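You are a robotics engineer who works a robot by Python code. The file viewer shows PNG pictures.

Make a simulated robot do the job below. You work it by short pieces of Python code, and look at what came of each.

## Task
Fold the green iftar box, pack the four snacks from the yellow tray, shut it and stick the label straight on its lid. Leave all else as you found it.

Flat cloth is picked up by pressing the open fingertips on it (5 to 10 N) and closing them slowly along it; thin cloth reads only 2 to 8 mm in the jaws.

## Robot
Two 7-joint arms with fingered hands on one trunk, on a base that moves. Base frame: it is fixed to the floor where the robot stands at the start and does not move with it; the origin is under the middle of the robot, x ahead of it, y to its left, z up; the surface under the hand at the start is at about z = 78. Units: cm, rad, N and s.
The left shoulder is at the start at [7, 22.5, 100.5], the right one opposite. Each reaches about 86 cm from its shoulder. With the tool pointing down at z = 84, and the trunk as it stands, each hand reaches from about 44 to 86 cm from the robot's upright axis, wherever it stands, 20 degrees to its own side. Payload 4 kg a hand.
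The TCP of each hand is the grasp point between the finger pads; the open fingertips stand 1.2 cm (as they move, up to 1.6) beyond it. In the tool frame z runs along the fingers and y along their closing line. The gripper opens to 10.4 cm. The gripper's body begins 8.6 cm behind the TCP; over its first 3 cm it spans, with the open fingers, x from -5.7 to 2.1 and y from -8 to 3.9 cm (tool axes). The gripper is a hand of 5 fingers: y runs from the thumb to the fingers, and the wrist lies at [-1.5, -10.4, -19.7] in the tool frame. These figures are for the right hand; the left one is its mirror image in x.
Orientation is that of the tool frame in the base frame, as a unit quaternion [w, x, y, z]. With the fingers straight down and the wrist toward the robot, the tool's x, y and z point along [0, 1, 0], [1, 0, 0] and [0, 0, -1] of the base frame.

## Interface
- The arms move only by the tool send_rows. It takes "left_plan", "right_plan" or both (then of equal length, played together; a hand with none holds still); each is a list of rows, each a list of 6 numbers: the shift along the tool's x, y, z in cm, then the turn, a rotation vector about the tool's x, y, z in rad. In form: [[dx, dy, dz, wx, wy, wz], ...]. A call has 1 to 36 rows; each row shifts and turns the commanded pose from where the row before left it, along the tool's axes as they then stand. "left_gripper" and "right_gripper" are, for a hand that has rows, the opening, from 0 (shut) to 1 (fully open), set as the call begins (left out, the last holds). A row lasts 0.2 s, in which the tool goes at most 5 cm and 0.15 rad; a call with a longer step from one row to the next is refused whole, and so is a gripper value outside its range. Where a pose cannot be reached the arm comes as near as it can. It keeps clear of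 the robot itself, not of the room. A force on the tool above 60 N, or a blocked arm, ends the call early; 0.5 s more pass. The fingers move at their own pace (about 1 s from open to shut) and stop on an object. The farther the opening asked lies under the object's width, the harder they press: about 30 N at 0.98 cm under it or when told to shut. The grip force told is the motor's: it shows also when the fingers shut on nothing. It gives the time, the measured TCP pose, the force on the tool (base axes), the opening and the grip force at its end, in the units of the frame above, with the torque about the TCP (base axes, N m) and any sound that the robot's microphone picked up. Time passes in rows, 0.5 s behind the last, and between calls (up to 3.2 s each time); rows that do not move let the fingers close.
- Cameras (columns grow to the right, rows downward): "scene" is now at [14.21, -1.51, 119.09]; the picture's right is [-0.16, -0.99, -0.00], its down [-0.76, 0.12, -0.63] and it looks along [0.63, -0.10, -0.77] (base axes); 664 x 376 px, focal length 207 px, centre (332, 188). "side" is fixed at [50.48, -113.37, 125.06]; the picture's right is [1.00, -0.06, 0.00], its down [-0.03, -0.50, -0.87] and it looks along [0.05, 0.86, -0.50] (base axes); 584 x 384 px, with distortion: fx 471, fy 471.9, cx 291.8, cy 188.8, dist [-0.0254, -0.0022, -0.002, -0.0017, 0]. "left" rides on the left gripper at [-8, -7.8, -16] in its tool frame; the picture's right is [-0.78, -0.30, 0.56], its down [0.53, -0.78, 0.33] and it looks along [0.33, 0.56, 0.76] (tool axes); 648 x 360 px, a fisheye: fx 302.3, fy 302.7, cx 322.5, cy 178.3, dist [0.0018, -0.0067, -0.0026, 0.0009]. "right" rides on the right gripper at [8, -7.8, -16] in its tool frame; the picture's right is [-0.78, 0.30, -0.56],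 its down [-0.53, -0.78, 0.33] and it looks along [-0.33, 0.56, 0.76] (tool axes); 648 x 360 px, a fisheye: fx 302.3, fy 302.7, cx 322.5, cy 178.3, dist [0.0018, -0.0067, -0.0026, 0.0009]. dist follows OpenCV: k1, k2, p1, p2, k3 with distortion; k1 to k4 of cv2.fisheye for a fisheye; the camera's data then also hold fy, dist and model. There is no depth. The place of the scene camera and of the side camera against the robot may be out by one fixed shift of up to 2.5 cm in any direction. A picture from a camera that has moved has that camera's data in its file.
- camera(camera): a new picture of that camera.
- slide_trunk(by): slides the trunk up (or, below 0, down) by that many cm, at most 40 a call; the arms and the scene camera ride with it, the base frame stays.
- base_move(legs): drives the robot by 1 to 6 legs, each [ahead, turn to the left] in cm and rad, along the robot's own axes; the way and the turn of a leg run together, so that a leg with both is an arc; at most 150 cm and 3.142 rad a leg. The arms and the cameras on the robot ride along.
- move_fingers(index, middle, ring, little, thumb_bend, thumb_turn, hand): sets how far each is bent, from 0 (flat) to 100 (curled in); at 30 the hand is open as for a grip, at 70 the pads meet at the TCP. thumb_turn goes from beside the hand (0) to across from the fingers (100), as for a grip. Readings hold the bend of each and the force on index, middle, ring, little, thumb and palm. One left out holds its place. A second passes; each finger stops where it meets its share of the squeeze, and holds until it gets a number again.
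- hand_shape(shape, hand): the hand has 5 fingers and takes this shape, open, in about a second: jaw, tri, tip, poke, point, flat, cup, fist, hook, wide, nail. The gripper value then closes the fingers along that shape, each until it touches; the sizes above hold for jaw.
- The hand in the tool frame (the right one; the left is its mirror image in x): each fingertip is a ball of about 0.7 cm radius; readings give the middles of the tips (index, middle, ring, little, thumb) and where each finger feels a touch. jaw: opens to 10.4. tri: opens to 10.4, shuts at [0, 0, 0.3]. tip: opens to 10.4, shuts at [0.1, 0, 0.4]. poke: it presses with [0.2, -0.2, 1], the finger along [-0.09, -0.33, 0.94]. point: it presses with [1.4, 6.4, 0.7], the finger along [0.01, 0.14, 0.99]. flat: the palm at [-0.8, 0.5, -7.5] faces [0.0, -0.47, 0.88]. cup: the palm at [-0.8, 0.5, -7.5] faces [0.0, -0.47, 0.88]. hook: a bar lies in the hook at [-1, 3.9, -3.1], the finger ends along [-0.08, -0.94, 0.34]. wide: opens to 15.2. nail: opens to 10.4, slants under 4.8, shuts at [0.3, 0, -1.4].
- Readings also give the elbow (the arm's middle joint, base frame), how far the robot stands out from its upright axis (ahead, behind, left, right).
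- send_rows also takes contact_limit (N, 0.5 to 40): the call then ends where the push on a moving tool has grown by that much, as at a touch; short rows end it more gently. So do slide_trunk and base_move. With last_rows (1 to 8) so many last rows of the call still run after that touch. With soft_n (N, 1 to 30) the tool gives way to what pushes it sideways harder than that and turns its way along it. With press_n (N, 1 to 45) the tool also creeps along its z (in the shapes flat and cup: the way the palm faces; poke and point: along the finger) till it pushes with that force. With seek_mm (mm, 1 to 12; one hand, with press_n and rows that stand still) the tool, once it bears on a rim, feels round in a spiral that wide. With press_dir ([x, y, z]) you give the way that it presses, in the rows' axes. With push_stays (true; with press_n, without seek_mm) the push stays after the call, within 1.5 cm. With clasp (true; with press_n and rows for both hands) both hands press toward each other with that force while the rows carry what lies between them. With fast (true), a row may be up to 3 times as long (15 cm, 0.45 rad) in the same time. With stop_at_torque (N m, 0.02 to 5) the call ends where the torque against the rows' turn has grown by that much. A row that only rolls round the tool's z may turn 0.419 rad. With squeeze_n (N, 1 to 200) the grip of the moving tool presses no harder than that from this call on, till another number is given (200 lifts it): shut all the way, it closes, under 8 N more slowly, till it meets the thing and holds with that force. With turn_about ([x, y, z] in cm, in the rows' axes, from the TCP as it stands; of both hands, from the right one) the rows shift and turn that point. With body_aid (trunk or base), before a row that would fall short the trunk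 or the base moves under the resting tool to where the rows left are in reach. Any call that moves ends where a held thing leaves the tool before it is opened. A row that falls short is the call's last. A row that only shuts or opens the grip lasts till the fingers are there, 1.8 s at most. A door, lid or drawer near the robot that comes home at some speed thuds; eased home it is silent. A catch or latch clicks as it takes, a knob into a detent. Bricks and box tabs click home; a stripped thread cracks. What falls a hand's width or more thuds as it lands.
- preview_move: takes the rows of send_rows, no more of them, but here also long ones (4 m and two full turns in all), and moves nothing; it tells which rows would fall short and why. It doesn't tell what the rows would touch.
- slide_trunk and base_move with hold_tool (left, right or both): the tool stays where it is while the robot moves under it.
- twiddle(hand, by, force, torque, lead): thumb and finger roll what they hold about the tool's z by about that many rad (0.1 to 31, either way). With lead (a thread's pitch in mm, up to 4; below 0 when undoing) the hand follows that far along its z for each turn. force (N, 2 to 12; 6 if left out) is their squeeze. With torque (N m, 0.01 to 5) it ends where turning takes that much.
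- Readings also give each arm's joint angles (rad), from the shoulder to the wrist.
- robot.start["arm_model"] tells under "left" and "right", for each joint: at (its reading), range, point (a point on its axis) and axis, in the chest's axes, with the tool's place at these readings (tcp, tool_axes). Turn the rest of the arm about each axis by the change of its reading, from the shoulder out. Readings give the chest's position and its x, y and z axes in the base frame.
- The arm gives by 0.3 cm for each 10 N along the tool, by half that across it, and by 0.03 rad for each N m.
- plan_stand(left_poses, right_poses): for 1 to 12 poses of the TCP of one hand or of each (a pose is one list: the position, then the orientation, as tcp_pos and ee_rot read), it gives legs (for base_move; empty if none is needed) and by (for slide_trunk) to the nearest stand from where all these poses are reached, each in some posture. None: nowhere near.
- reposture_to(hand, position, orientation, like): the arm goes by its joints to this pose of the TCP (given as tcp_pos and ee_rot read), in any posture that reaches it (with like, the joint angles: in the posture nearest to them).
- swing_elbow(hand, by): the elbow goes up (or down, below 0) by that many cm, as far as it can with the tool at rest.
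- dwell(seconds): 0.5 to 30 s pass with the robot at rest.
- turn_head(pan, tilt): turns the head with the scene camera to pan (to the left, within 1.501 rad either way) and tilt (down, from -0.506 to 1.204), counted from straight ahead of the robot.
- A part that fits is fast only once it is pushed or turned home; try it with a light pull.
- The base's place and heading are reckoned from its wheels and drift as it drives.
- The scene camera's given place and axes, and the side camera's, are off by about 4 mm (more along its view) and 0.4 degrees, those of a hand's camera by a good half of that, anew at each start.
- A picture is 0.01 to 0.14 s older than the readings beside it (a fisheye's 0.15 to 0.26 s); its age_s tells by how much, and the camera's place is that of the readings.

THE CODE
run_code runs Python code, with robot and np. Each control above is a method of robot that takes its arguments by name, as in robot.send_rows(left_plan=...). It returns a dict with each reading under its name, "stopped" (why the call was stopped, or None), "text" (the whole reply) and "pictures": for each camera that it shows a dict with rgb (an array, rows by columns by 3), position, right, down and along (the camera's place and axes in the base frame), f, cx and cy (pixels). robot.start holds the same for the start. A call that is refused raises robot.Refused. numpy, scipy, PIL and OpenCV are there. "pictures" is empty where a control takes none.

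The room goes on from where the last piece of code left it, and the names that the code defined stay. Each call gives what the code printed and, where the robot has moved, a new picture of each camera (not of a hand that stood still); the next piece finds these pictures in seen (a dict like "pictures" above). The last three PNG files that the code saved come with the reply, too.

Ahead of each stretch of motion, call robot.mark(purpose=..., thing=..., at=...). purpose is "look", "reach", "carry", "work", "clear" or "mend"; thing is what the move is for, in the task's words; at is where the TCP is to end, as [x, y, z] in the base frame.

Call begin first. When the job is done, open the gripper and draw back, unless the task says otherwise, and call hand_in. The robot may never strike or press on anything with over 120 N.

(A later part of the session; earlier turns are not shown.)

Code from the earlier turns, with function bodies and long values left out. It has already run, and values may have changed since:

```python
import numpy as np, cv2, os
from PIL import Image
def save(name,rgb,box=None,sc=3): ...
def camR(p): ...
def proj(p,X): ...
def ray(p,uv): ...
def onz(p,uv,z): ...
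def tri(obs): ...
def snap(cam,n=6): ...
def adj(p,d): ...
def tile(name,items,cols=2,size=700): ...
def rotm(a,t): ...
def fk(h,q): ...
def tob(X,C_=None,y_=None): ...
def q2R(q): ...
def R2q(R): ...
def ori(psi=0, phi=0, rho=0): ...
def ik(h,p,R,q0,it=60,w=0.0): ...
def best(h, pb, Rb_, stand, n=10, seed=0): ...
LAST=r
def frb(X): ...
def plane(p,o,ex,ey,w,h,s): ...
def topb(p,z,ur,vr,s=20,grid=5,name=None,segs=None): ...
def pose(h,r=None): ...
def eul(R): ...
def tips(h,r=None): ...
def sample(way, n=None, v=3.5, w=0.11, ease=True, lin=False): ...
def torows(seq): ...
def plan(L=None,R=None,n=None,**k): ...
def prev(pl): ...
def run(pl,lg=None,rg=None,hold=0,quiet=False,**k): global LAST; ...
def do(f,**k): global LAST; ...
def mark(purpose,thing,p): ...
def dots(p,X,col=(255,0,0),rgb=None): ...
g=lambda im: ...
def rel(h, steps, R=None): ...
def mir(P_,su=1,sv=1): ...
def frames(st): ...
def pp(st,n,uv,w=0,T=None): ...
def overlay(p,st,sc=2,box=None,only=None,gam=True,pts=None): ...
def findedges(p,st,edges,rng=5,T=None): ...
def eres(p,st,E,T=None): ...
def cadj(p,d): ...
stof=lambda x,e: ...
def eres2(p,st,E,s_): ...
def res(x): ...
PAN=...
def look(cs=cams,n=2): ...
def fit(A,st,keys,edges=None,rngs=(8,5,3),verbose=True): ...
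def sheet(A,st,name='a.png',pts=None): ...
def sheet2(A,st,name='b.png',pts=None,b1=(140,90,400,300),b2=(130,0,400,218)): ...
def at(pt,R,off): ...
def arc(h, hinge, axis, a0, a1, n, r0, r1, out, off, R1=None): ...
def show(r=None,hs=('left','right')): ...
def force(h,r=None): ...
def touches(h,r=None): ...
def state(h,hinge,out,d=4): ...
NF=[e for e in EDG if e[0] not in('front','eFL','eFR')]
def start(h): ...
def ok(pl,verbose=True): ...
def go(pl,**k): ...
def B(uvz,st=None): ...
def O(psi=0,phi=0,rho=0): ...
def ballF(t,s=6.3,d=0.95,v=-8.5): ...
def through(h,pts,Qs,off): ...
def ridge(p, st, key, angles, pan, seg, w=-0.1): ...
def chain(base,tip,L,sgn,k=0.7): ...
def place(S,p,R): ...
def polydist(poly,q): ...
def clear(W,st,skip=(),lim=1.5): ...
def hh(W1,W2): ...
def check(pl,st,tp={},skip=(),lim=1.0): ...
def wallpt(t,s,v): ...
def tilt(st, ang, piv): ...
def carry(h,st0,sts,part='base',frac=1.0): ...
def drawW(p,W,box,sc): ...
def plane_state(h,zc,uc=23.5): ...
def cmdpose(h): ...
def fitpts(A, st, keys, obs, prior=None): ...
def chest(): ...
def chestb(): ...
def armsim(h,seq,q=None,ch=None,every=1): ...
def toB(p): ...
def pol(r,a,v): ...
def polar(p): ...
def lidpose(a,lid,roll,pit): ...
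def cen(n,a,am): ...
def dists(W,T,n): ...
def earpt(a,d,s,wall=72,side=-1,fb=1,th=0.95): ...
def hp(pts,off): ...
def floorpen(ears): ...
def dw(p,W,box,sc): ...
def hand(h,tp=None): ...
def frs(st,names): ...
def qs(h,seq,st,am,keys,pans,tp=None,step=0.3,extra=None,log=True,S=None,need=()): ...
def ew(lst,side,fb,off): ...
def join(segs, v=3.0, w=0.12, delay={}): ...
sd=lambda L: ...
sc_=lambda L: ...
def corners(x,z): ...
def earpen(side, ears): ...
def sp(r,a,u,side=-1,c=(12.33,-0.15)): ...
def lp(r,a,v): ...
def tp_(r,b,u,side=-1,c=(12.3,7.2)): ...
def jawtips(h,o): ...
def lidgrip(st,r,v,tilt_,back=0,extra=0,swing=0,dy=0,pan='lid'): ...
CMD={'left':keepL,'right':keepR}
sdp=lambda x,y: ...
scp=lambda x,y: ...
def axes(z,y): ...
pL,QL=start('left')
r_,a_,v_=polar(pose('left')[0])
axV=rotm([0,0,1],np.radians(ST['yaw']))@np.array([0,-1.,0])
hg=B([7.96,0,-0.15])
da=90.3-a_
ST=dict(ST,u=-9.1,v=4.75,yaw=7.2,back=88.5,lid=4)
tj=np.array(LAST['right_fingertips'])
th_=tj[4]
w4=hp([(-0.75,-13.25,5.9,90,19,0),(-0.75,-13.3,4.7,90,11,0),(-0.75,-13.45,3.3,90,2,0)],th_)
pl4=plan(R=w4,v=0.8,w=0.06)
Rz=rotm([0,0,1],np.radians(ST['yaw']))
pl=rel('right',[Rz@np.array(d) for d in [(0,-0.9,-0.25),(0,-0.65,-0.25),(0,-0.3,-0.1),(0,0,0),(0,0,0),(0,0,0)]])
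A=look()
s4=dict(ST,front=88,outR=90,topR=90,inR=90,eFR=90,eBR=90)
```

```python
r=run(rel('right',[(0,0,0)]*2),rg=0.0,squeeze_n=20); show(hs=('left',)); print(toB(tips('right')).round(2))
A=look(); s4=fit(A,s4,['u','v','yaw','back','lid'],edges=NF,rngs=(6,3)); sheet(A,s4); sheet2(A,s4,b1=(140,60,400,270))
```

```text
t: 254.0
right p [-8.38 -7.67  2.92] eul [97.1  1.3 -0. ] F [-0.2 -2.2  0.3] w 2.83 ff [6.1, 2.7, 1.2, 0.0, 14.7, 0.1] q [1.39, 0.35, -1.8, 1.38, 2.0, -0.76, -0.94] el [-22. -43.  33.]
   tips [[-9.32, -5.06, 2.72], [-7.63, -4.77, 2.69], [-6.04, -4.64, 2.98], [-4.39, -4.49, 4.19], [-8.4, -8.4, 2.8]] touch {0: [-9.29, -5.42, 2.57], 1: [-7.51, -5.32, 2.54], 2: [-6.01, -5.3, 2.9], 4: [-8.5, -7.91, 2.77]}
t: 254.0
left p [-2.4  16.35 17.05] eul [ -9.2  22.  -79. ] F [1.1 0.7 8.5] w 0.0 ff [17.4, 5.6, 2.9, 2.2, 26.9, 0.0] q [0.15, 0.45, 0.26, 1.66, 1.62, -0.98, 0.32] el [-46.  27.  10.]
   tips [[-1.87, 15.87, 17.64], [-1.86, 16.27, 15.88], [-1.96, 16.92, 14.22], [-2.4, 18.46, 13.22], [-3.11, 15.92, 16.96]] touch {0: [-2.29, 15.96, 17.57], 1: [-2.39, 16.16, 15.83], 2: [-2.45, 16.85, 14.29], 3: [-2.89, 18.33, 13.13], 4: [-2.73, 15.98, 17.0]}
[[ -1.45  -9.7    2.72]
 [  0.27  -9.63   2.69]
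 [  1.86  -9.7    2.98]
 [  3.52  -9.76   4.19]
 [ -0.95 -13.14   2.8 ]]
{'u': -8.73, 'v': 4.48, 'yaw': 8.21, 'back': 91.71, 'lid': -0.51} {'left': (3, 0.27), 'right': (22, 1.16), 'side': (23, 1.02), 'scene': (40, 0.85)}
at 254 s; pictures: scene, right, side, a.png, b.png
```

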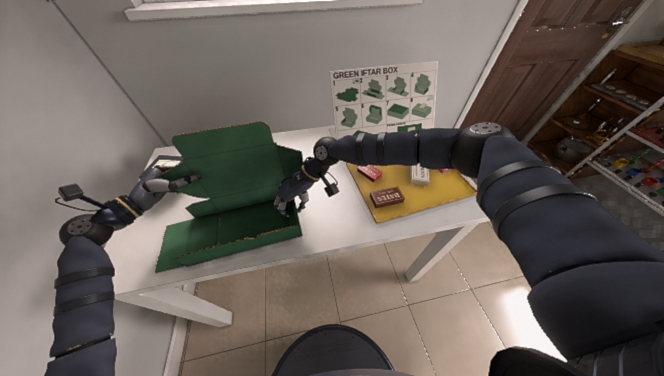

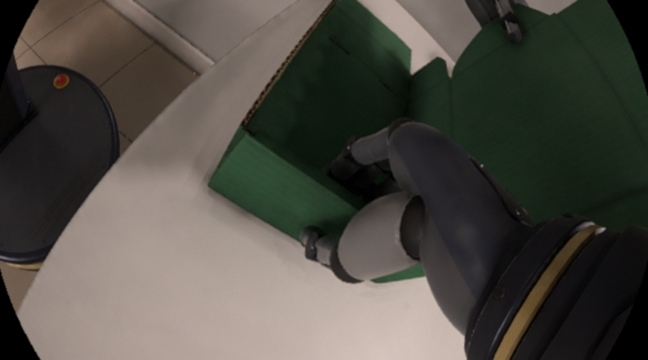

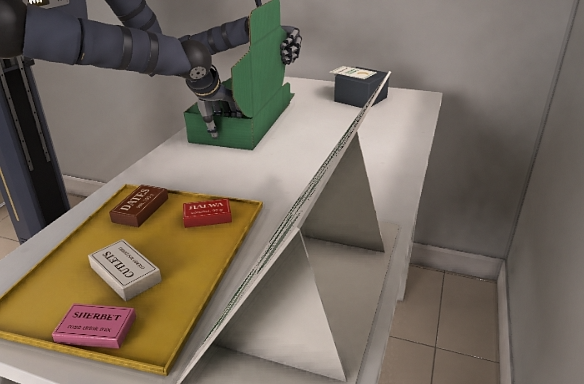

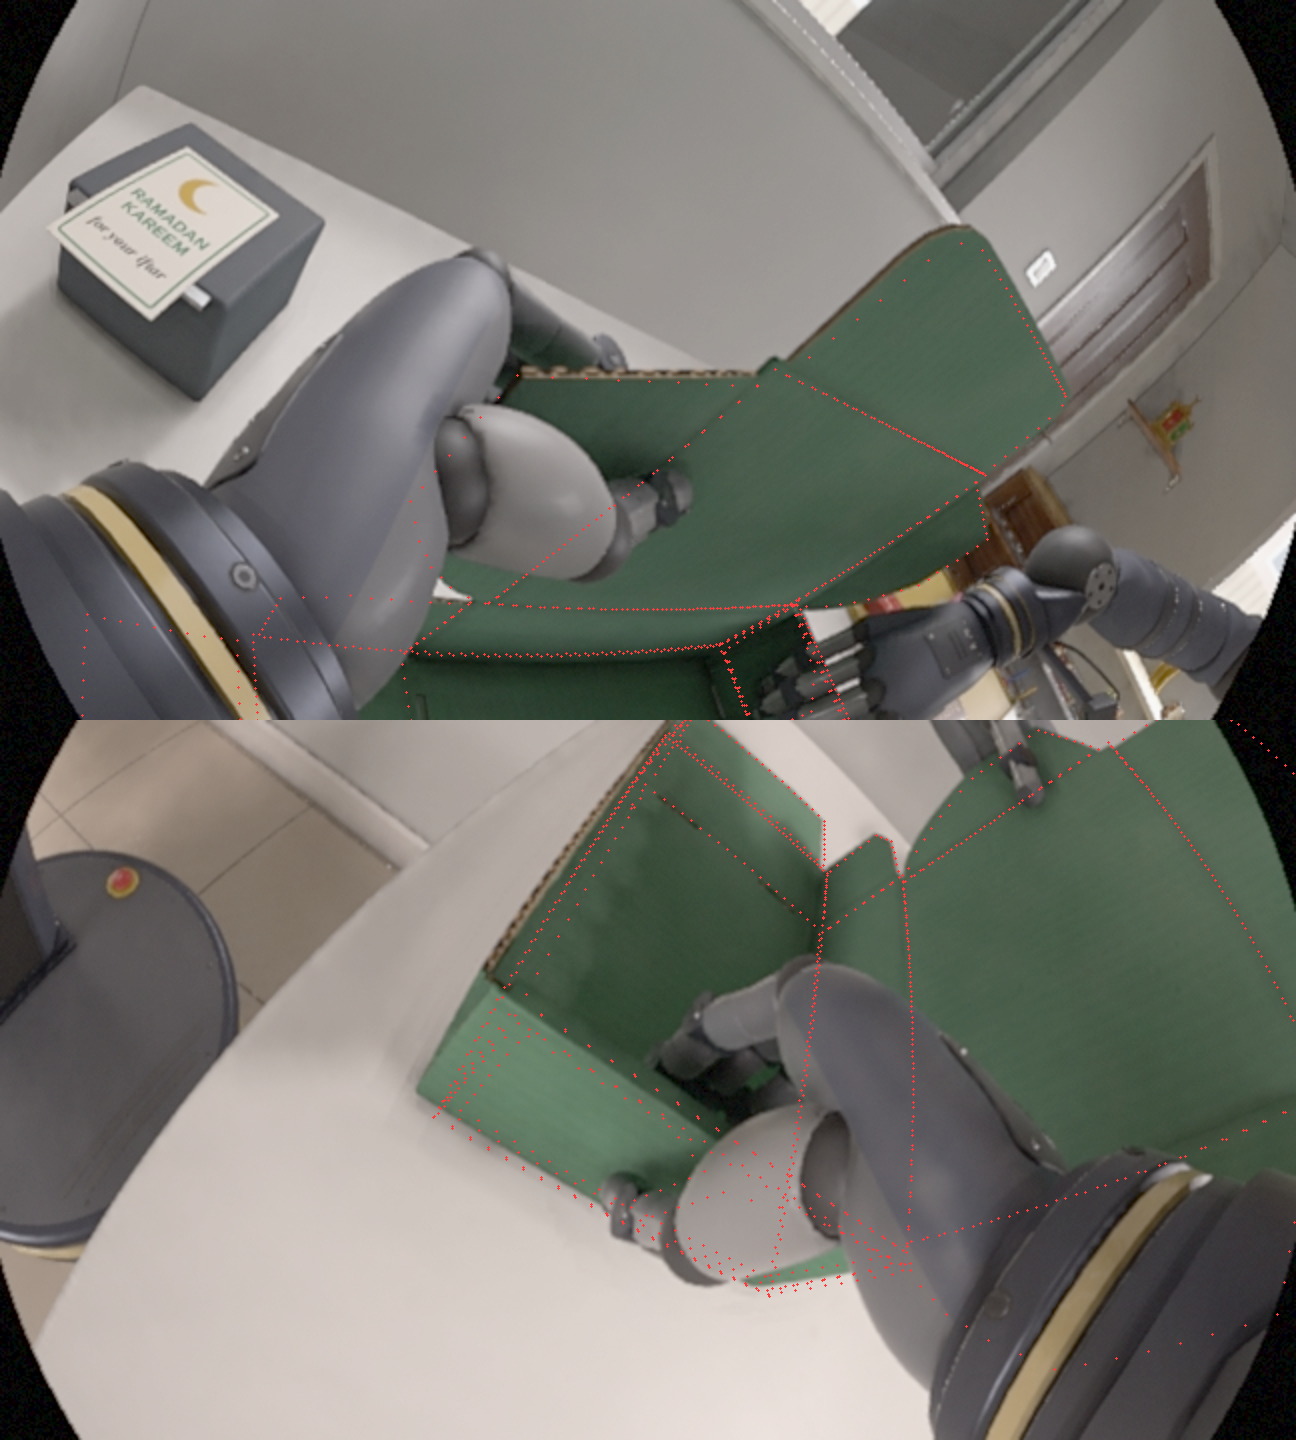

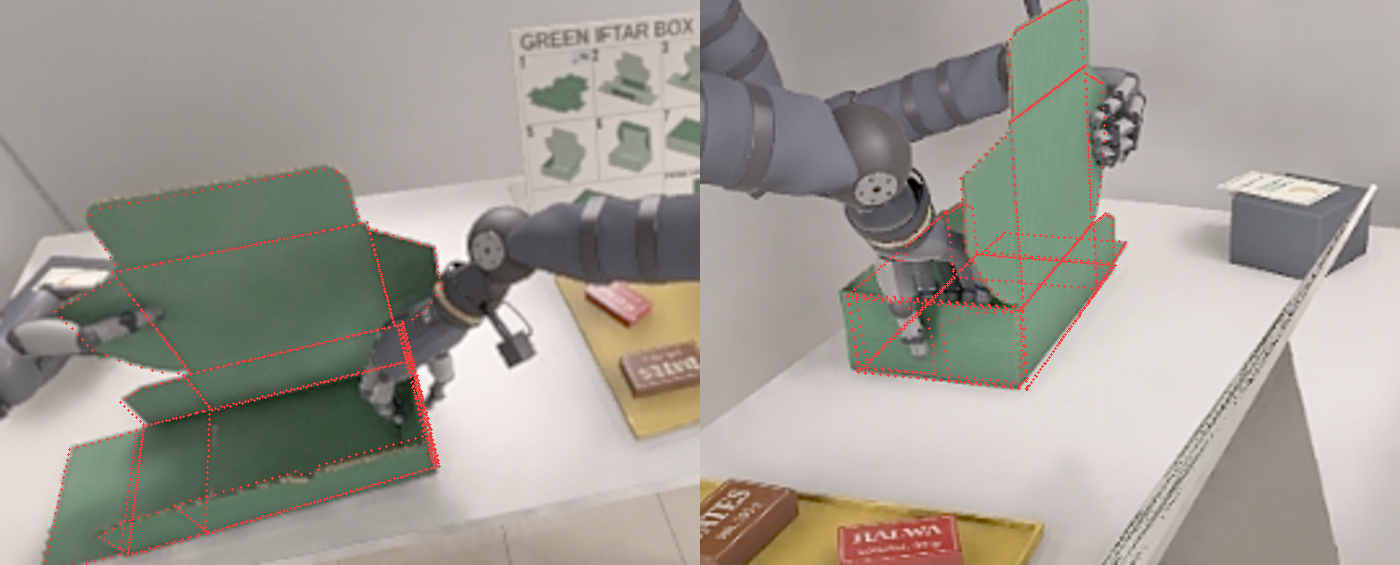

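```python
import inspect
A=look(n=3)
show()
Image.fromarray(np.vstack([np.array(Image.fromarray(A[c]['rgb']).resize((1296,720),Image.BICUBIC)) for c in ['left','right']])).save('a.png')
sheet2(A,ST,b1=(140,60,400,270))
a=Image.fromarray(A['scene']['rgb']).resize((1328,752),Image.BICUBIC); b=Image.fromarray(A['side']['rgb']).resize((1168,768),Image.BICUBIC)
im=Image.new('RGB',(1328,1520)); im.paste(a,(0,0)); im.paste(b,(0,752)); im.save('c.png')
print(PAN)
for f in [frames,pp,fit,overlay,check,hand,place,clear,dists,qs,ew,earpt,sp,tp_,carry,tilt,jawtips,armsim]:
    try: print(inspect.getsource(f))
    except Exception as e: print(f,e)
```

```text
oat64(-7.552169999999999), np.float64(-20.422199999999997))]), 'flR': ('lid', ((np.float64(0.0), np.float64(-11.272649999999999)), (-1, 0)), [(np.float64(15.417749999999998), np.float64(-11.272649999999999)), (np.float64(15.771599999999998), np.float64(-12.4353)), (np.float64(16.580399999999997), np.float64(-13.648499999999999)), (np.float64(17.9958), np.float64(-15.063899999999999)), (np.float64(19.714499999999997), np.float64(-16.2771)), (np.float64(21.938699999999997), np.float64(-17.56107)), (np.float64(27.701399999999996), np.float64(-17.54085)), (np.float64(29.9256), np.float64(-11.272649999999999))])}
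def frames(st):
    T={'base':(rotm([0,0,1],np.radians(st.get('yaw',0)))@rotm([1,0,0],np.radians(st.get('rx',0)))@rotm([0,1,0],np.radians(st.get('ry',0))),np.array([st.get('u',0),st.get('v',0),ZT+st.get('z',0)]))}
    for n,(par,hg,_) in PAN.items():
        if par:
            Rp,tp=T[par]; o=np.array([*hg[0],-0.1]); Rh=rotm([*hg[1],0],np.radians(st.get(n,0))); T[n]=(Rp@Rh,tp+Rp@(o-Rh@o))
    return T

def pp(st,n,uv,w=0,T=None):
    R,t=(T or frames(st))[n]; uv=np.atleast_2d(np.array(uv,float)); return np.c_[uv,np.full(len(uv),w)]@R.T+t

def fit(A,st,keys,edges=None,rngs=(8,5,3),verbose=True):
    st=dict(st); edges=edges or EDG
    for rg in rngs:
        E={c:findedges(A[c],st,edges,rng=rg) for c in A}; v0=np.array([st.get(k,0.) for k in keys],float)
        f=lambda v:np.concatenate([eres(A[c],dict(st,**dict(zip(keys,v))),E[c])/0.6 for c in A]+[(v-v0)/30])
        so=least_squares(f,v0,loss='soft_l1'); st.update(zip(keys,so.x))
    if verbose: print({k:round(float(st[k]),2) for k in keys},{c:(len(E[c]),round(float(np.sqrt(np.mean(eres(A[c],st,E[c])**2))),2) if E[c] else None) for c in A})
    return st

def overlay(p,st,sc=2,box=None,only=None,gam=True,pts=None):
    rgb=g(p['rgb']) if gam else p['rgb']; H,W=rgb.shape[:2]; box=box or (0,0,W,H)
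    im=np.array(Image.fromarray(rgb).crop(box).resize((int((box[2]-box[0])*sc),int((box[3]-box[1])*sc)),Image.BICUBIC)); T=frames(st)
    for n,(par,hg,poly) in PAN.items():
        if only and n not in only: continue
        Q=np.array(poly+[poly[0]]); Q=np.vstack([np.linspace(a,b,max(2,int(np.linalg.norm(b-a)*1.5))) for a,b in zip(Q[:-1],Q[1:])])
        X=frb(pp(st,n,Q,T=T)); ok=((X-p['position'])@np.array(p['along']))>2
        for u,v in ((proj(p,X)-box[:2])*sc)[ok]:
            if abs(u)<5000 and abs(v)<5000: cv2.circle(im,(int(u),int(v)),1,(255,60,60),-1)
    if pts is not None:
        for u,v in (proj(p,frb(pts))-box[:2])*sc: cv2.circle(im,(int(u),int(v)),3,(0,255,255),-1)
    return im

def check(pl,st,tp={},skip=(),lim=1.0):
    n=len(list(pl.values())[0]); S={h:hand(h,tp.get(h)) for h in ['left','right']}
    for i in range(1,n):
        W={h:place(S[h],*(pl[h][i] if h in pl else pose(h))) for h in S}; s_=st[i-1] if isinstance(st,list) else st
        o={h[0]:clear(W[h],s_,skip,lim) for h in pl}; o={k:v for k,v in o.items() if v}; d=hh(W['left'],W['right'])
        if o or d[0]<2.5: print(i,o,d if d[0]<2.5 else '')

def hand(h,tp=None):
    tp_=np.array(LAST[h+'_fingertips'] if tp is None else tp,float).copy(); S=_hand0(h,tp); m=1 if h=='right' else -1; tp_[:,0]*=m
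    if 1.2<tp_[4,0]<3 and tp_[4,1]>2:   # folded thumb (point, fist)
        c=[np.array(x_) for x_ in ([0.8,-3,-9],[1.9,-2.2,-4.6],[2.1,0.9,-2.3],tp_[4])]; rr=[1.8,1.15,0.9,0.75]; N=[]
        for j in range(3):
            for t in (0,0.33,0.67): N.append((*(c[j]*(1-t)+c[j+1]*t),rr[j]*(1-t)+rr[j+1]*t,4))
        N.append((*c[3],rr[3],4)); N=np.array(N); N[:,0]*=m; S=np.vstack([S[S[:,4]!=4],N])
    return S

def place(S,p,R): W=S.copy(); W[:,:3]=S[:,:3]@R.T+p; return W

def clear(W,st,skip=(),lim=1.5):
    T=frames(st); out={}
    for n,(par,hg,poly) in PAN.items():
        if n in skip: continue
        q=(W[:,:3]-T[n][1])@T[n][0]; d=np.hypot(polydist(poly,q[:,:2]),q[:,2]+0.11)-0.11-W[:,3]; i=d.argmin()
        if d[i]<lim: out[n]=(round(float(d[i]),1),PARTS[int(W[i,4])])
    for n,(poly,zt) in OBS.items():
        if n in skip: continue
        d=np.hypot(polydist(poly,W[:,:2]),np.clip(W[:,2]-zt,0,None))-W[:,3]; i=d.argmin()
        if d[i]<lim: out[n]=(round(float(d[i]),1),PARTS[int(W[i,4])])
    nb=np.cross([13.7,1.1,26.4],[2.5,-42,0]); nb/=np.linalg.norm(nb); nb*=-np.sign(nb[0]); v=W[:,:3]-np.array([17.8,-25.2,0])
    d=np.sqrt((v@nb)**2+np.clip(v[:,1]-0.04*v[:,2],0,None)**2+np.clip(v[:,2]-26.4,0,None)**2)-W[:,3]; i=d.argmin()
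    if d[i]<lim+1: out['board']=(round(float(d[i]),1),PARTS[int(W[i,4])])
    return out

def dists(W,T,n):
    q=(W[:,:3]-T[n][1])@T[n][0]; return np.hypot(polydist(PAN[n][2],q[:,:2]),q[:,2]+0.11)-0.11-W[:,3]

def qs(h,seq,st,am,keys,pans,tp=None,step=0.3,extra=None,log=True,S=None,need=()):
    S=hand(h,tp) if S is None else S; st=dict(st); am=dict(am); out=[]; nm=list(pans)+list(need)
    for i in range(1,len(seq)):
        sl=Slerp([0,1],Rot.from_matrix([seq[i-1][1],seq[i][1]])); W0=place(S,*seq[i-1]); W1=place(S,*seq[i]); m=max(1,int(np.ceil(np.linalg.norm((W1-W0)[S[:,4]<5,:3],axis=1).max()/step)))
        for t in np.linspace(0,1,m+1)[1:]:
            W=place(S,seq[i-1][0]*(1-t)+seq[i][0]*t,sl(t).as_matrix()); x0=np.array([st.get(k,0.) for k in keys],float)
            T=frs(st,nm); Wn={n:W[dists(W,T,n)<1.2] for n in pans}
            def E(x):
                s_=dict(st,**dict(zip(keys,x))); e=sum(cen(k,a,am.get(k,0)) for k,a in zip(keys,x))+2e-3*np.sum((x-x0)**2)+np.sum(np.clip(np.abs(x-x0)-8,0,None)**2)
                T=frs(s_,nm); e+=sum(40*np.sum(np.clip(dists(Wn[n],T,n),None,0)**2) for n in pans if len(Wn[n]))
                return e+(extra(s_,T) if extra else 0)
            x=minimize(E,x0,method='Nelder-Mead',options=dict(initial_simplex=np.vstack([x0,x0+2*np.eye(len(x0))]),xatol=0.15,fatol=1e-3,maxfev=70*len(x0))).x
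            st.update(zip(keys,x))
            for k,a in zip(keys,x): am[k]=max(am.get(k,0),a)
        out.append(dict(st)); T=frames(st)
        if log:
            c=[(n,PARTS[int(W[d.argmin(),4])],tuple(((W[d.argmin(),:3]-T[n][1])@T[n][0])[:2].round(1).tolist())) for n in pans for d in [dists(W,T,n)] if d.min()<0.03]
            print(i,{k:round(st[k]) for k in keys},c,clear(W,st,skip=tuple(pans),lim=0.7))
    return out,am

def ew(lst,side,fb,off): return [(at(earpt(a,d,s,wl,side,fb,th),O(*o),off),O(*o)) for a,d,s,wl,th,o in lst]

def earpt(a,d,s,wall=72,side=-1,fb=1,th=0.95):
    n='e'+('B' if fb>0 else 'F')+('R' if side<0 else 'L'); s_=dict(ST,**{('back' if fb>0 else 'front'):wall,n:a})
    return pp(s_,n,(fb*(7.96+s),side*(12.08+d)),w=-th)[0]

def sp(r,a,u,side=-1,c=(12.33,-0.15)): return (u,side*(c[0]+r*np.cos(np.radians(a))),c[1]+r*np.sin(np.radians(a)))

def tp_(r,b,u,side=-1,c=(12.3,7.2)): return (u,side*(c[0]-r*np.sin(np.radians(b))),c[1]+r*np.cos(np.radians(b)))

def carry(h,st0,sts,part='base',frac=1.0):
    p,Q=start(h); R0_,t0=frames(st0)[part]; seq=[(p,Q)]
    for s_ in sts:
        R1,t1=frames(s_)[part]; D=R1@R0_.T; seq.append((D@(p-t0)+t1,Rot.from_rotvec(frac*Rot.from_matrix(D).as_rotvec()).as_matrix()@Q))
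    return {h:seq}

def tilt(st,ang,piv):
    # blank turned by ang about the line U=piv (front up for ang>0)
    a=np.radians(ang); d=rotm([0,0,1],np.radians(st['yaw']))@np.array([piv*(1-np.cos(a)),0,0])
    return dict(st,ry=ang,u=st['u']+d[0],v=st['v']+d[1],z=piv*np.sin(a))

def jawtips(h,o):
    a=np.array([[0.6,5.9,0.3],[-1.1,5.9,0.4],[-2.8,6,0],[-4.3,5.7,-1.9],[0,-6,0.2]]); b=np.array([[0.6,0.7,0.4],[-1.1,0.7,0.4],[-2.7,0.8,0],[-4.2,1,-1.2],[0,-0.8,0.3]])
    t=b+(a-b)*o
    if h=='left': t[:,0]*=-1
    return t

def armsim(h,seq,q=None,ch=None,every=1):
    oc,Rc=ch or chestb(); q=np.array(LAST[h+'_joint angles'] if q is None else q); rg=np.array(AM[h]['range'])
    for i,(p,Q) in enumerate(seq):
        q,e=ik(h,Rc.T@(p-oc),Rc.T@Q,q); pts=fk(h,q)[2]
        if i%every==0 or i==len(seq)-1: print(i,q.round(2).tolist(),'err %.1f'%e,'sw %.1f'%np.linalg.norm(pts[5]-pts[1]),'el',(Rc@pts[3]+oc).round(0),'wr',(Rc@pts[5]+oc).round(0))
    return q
at 254 s; pictures: a.png, b.png, c.png
```

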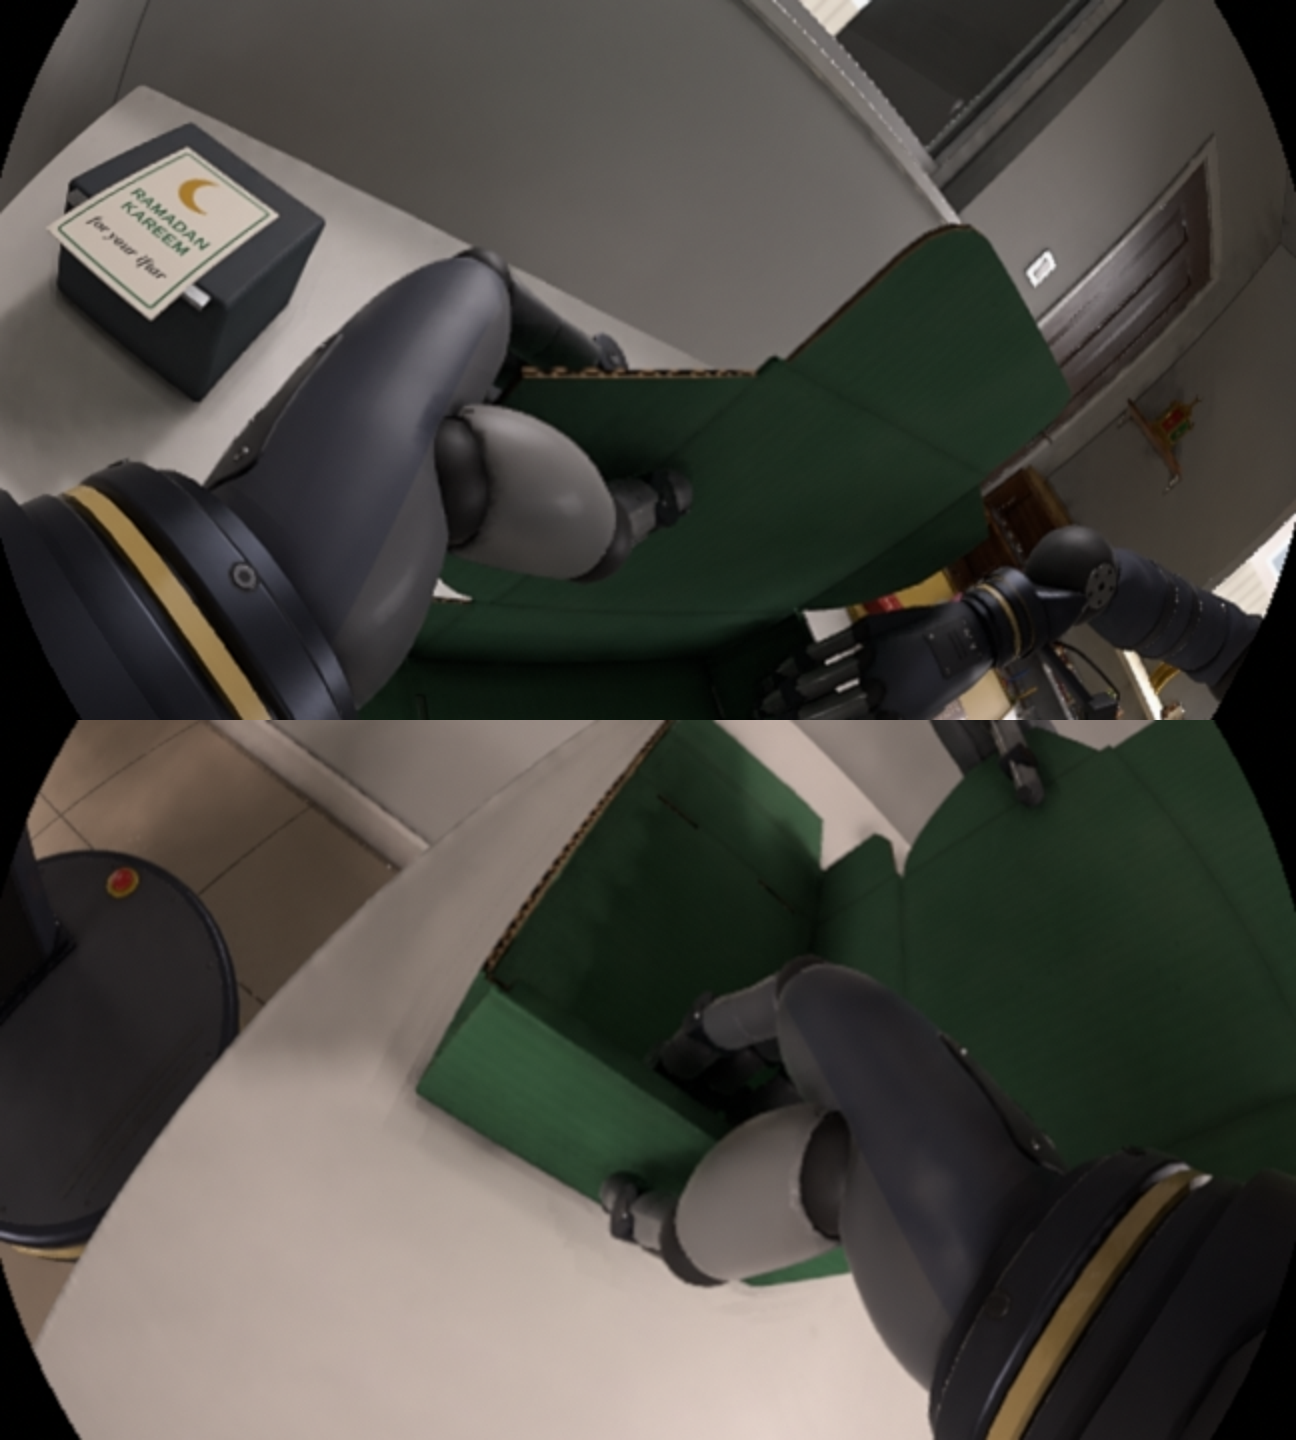

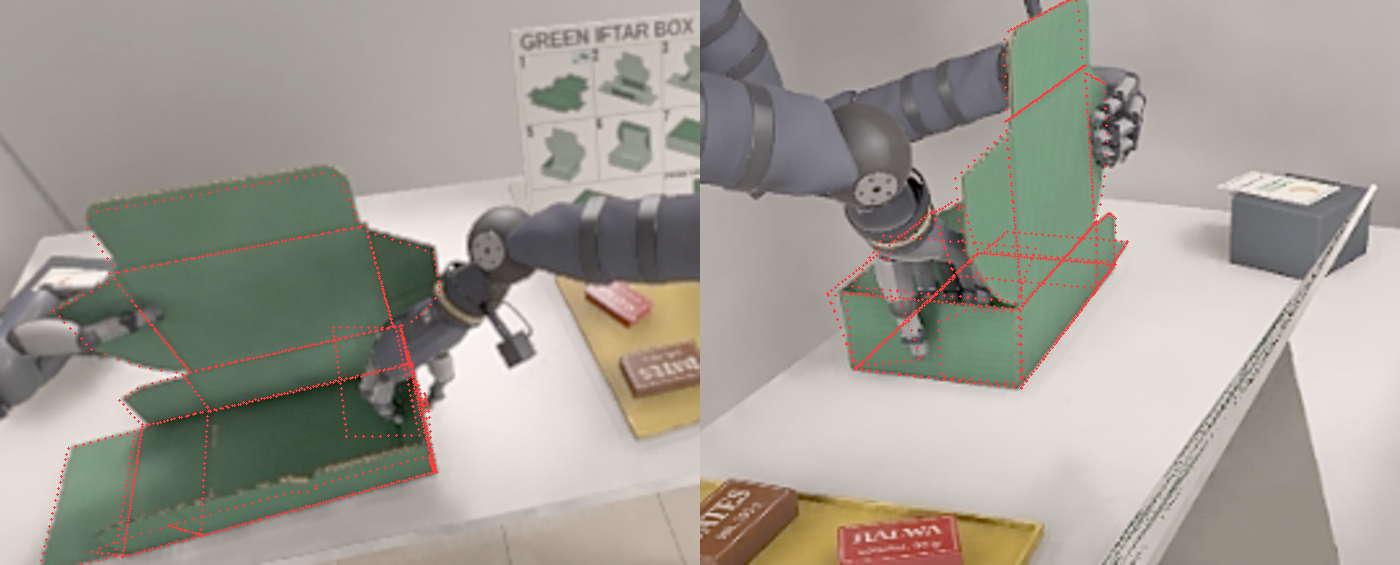

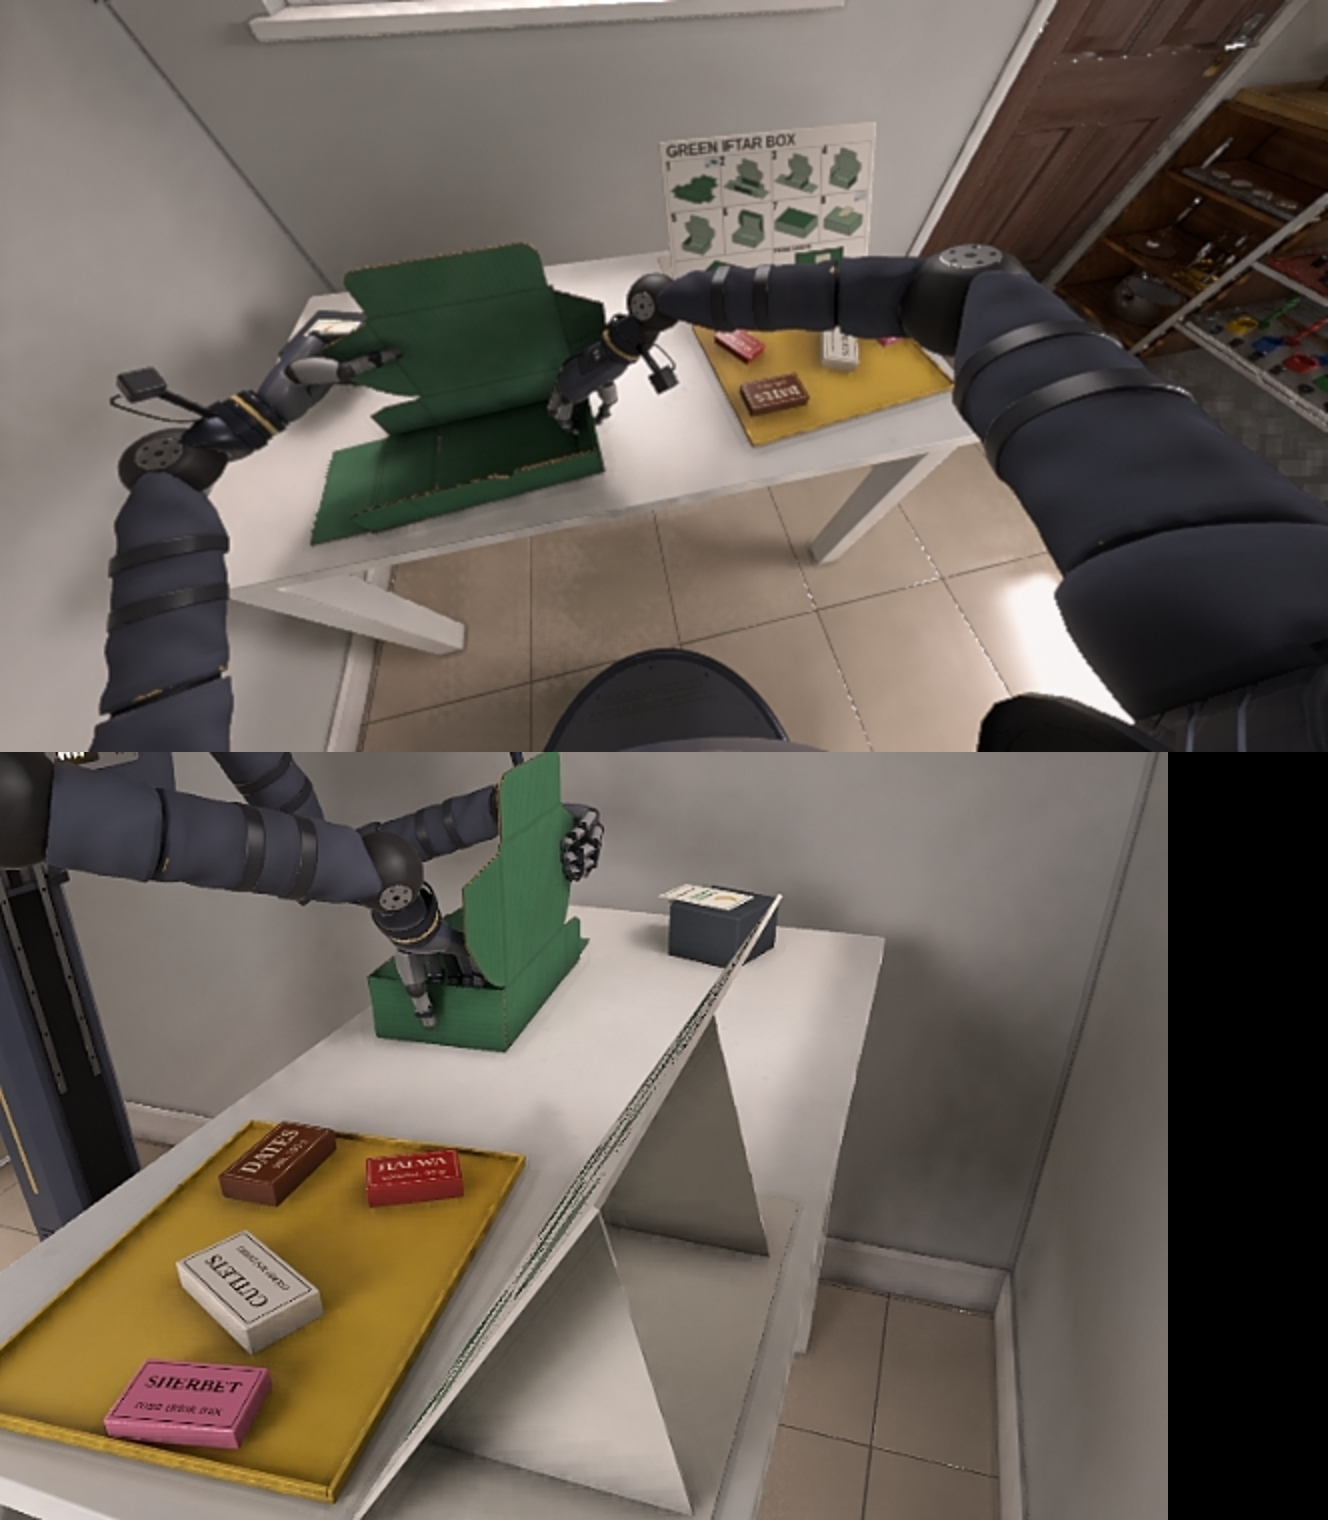

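```python
print(LAST['text'])
print('tips box',[toB(t).round(2).tolist() for t in tips('right')])
print('touch box',{i:toB(t).round(2).tolist() for i,t in touches('right').items()})
for n in PAN: print(n,PAN[n][0],np.round(PAN[n][1][0],2).tolist() if PAN[n][1] else None,PAN[n][1][1] if PAN[n][1] else None,np.round(PAN[n][2],2).tolist())
def br(rgb,gm=0.45,k=1.0): return (np.clip((rgb/255.*k),0,1)**gm*255).astype(np.uint8)
A=look(n=6)
save('a.png',br(A['right']['rgb'],0.5,2.0),(190,60,450,290),5)
save('b.png',br(A['scene']['rgb'],0.5,2.0),(240,170,330,250),12)
save('c.png',br(A['left']['rgb'],0.5,2.0),(300,270,500,360),6)
```

```text
t: 254.0
left_tcp_pos: [54.06, 4.43, 95.45]
left_ee_rot: [0.421, 0.614, 0.46, -0.484]
left_force: [2.4, 1.6, 7.6]
left_mean force: [1.32, 0.17, 8.5]
left_ft_torque: [-0.06, -0.03, -0.06]
left_gripper_width: 0.0
left_finger_force: 30.3
left_shape: jaw
left_bend: [71.0, 71.0, 71.0, 72.0, 69.0, 100.0]
left_finger forces: [17.4, 5.6, 2.9, 2.2, 26.9, 0.0]
left_fingertips: [[-0.65, 0.45, 0.47], [1.15, 0.42, 0.4], [2.9, 0.35, 0.05], [4.16, 0.18, -1.34], [-0.01, -0.79, 0.27]]
left_touch: [[-0.58, 0.06, 0.3], [1.16, -0.12, 0.4], [2.8, -0.14, 0.0], [4.21, -0.33, -1.31], [-0.03, -0.41, 0.29]]
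left_joint angles: [0.15, 0.454, 0.255, 1.656, 1.62, -0.977, 0.318]
left_elbow: [18.75, 32.43, 88.1]
right_tcp_pos: [38.37, -14.71, 81.32]
right_ee_rot: [0.002, 0.159, 0.987, 0.011]
right_force: [-2.0, -4.4, 0.3]
right_mean force: [-1.14, -1.86, 0.33]
right_ft_torque: [0.05, -0.01, 0.04]
right_gripper_width: 2.83
right_finger_force: 20.3
right_shape: jaw
right_bend: [55.0, 55.0, 56.0, 56.0, 64.0, 100.0]
right_finger forces: [6.1, 2.7, 1.2, 0.0, 14.7, 0.1]
right_fingertips: [[0.62, 2.7, 0.26], [-1.1, 2.78, 0.29], [-2.69, 2.72, 0.0], [-4.35, 2.69, -1.21], [0.11, -0.73, 0.1]]
right_touch: [[0.63, 2.33, 0.4], [-1.15, 2.21, 0.43], [-2.64, 2.06, 0.07], -, [0.15, -0.23, 0.14]]
right_joint angles: [1.388, 0.353, -1.801, 1.381, 2.004, -0.764, -0.941]
right_elbow: [11.38, -40.95, 111.12]
right joints allow a turn about the tool's z of: [0.349, -2.094]
trunk travel left (down, up): [-66.4, 27.6]
robot x, y, heading: [-9.34, 4.87, -0.444]
stands out: [60.7, 27.0, 50.4, 39.6]
chest position: [-9.26, 4.38, 117.07]
chest axes: [[0.9028, -0.43, 0.0007], [0.43, 0.9028, 0.0007], [-0.0009, -0.0003, 1.0]]
head pan, tilt: [-0.161, 0.883]
tips box [[-1.45, -9.7, 2.72], [0.27, -9.63, 2.69], [1.86, -9.7, 2.98], [3.52, -9.76, 4.19], [-0.95, -13.14, 2.8]]
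touch box {0: [-1.46, -10.07, 2.57], 1: [0.32, -10.19, 2.54], 2: [1.81, -10.36, 2.9], 4: [-0.99, -12.64, 2.77]}
base None None None [[-7.96, -12.33], [-7.96, 12.33], [7.96, 12.33], [7.96, -12.33]]
front base [-7.96, 0.0] (0, 1) [[-7.96, 12.08], [-15.24, 12.08], [-15.24, 1.11], [-14.46, 0.81], [-14.15, 0.0], [-14.46, -0.81], [-15.24, -1.11], [-15.24, -12.08], [-7.96, -12.08]]
back base [7.96, 0.0] (0, -1) [[7.96, 12.08], [15.27, 12.08], [15.27, -12.08], [7.96, -12.08]]
lid back [15.27, 0.0] (0, -1) [[15.27, 11.27], [30.63, 11.27], [30.63, -11.27], [15.27, -11.27]]
tuck lid [30.63, 0.0] (0, -1) [[30.63, 10.72], [35.59, 10.31], [36.6, 9.81], [37.0, 8.8], [37.0, -8.8], [36.6, -9.81], [35.59, -10.31], [30.63, -10.72]]
eFL front [0.0, 12.08] (1, 0) [[-8.19, 12.08], [-8.19, 19.16], [-8.49, 19.46], [-13.35, 19.46], [-14.66, 16.98], [-15.01, 12.08]]
eBL back [0.0, 12.08] (1, 0) [[8.19, 12.08], [8.19, 19.16], [8.49, 19.46], [13.35, 19.46], [14.66, 16.98], [15.01, 12.08]]
outL base [0.0, 12.33] (1, 0) [[7.96, 12.33], [7.96, 19.66], [-7.96, 19.66], [-7.96, 12.33]]
topL outL [0.0, 19.66] (1, 0) [[7.58, 19.66], [7.55, 20.42], [-7.55, 20.42], [-7.58, 19.66]]
inL topL [0.0, 20.42] (1, 0) [[7.55, 20.42], [7.28, 27.45], [-7.28, 27.45], [-7.55, 20.42]]
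flL lid [0.0, 11.27] (1, 0) [[15.42, 11.27], [15.77, 12.44], [16.58, 13.65], [18.0, 15.06], [19.71, 16.28], [21.94, 17.56], [27.7, 17.54], [29.93, 11.27]]
eFR front [0.0, -12.08] (-1, 0) [[-8.19, -12.08], [-8.19, -19.16], [-8.49, -19.46], [-13.35, -19.46], [-14.66, -16.98], [-15.01, -12.08]]
eBR back [0.0, -12.08] (-1, 0) [[8.19, -12.08], [8.19, -19.16], [8.49, -19.46], [13.35, -19.46], [14.66, -16.98], [15.01, -12.08]]
outR base [0.0, -12.33] (-1, 0) [[7.96, -12.33], [7.96, -19.66], [-7.96, -19.66], [-7.96, -12.33]]
topR outR [0.0, -19.66] (-1, 0) [[7.58, -19.66], [7.55, -20.42], [-7.55, -20.42], [-7.58, -19.66]]
inR topR [0.0, -20.42] (-1, 0) [[7.55, -20.42], [7.28, -27.45], [-7.28, -27.45], [-7.55, -20.42]]
flR lid [0.0, -11.27] (-1, 0) [[15.42, -11.27], [15.77, -12.44], [16.58, -13.65], [18.0, -15.06], [19.71, -16.28], [21.94, -17.56], [27.7, -17.54], [29.93, -11.27]]
at 254 s; pictures: a.png, b.png, c.png
```

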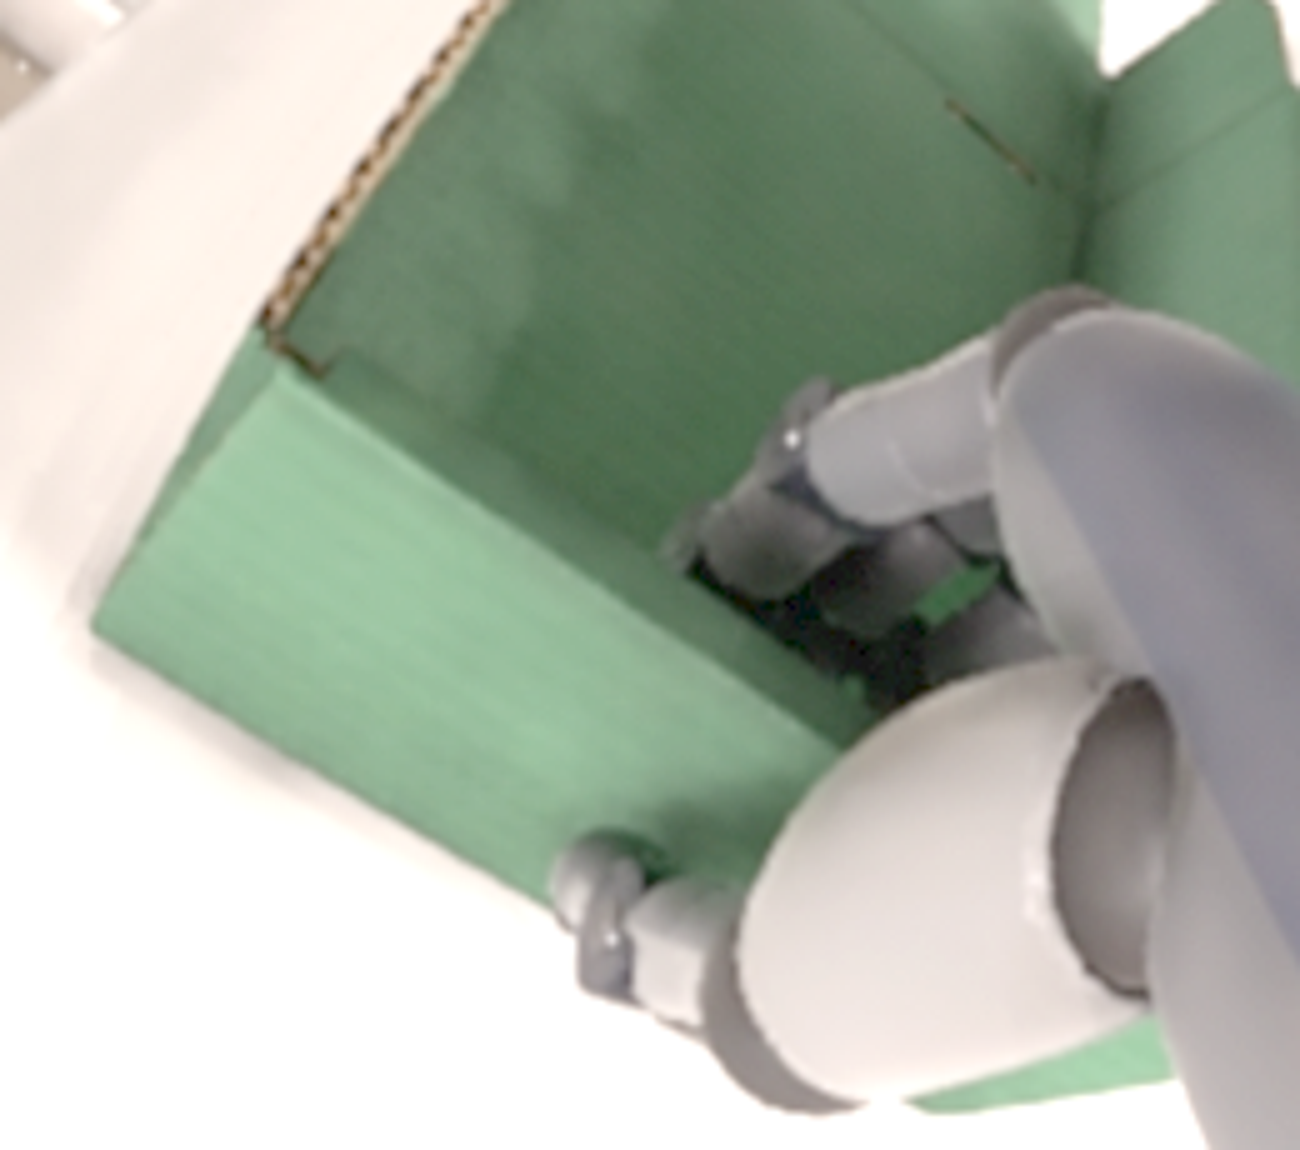

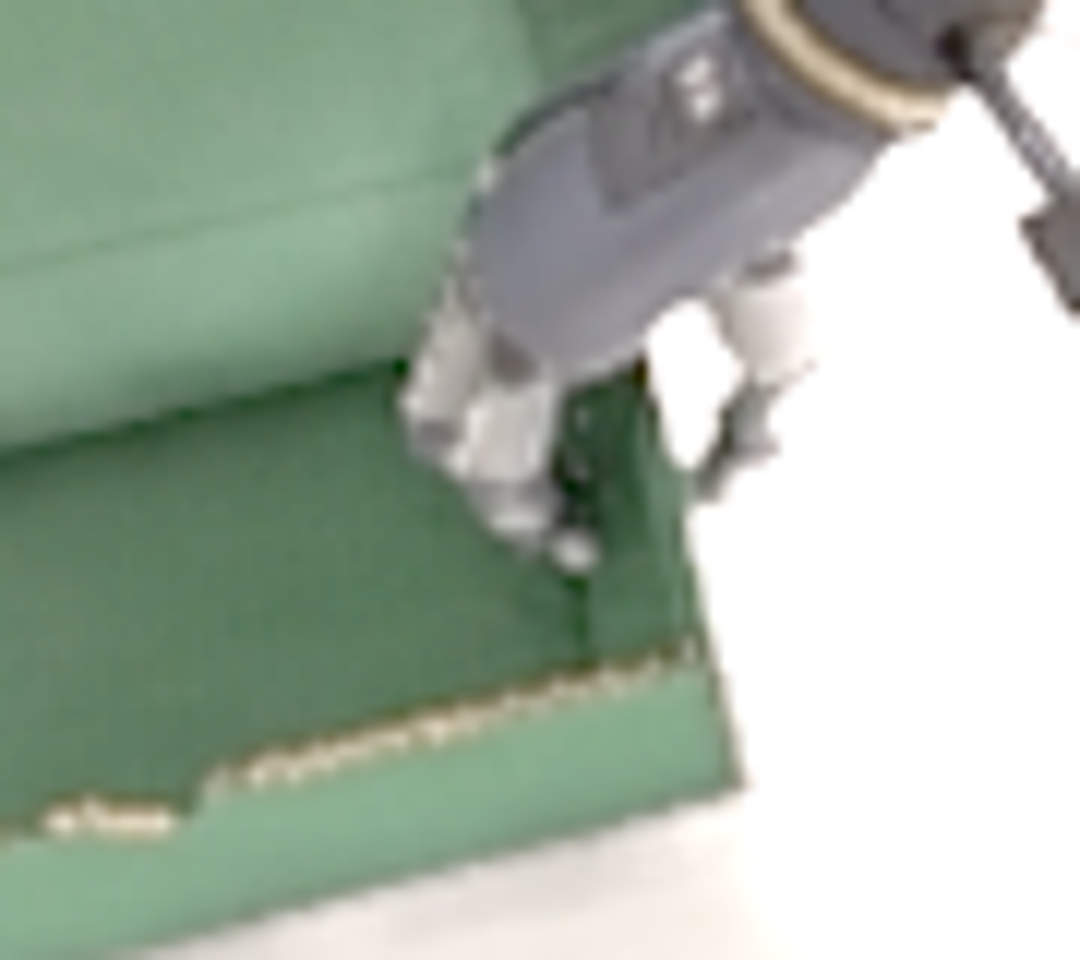

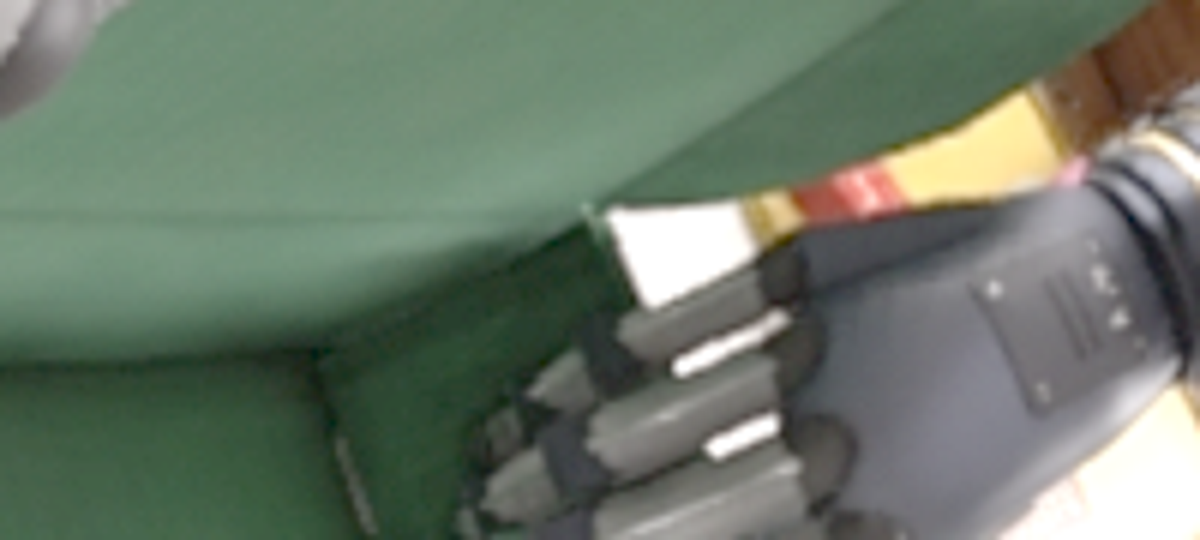

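```python
def dots(p,P,box,sc,gm=0.5,k=2.0,cols=None):
    im=np.array(Image.fromarray(br(p['rgb'],gm,k)).crop(box).resize((int((box[2]-box[0])*sc),int((box[3]-box[1])*sc)),Image.BICUBIC))
    for j,Q in enumerate(P):
        c=[(255,0,0),(0,255,255),(255,255,0),(255,0,255),(0,0,255)][j%5]
        for u,v in (proj(p,frb(np.array(Q)))-box[:2]+0.5)*sc: cv2.circle(im,(int(u),int(v)),2,c,-1)
    return im
def ln(a,b,n=12): return [B(np.array(a)*(1-t)+np.array(b)*t) for t in np.linspace(0,1,n)]
P=[ln((3,-11.7,0),(5.4,-11.7,0),4)+ln((-3,-11.7,0),(-5.4,-11.7,0),4),ln((-7.3,-9.3,0),(7.3,-9.3,0)),ln((7.9,-12,0),(7.9,12,0),25),ln((-7.5,-12.4,7.2),(7.5,-12.4,7.2))]
Image.fromarray(dots(A['left'],P,(300,270,500,360),6)).save('a.png')
Image.fromarray(dots(A['scene'],P,(240,170,330,250),12)).save('b.png')
for px in [(300+340/6,270+440/6),(300+372/6,270+535/6),(300+318/6,270+350/6)]:
    print(toB(tob(onz(A['left'],px,frb(np.array([0,0,0.]))[2]))))
```

```text
[ 5.2557633  -9.75054344  0.        ]
[ 2.81623826 -9.66458683  0.        ]
[  7.59113352 -10.11704504   0.        ]
at 254 s; pictures: a.png, b.png
```

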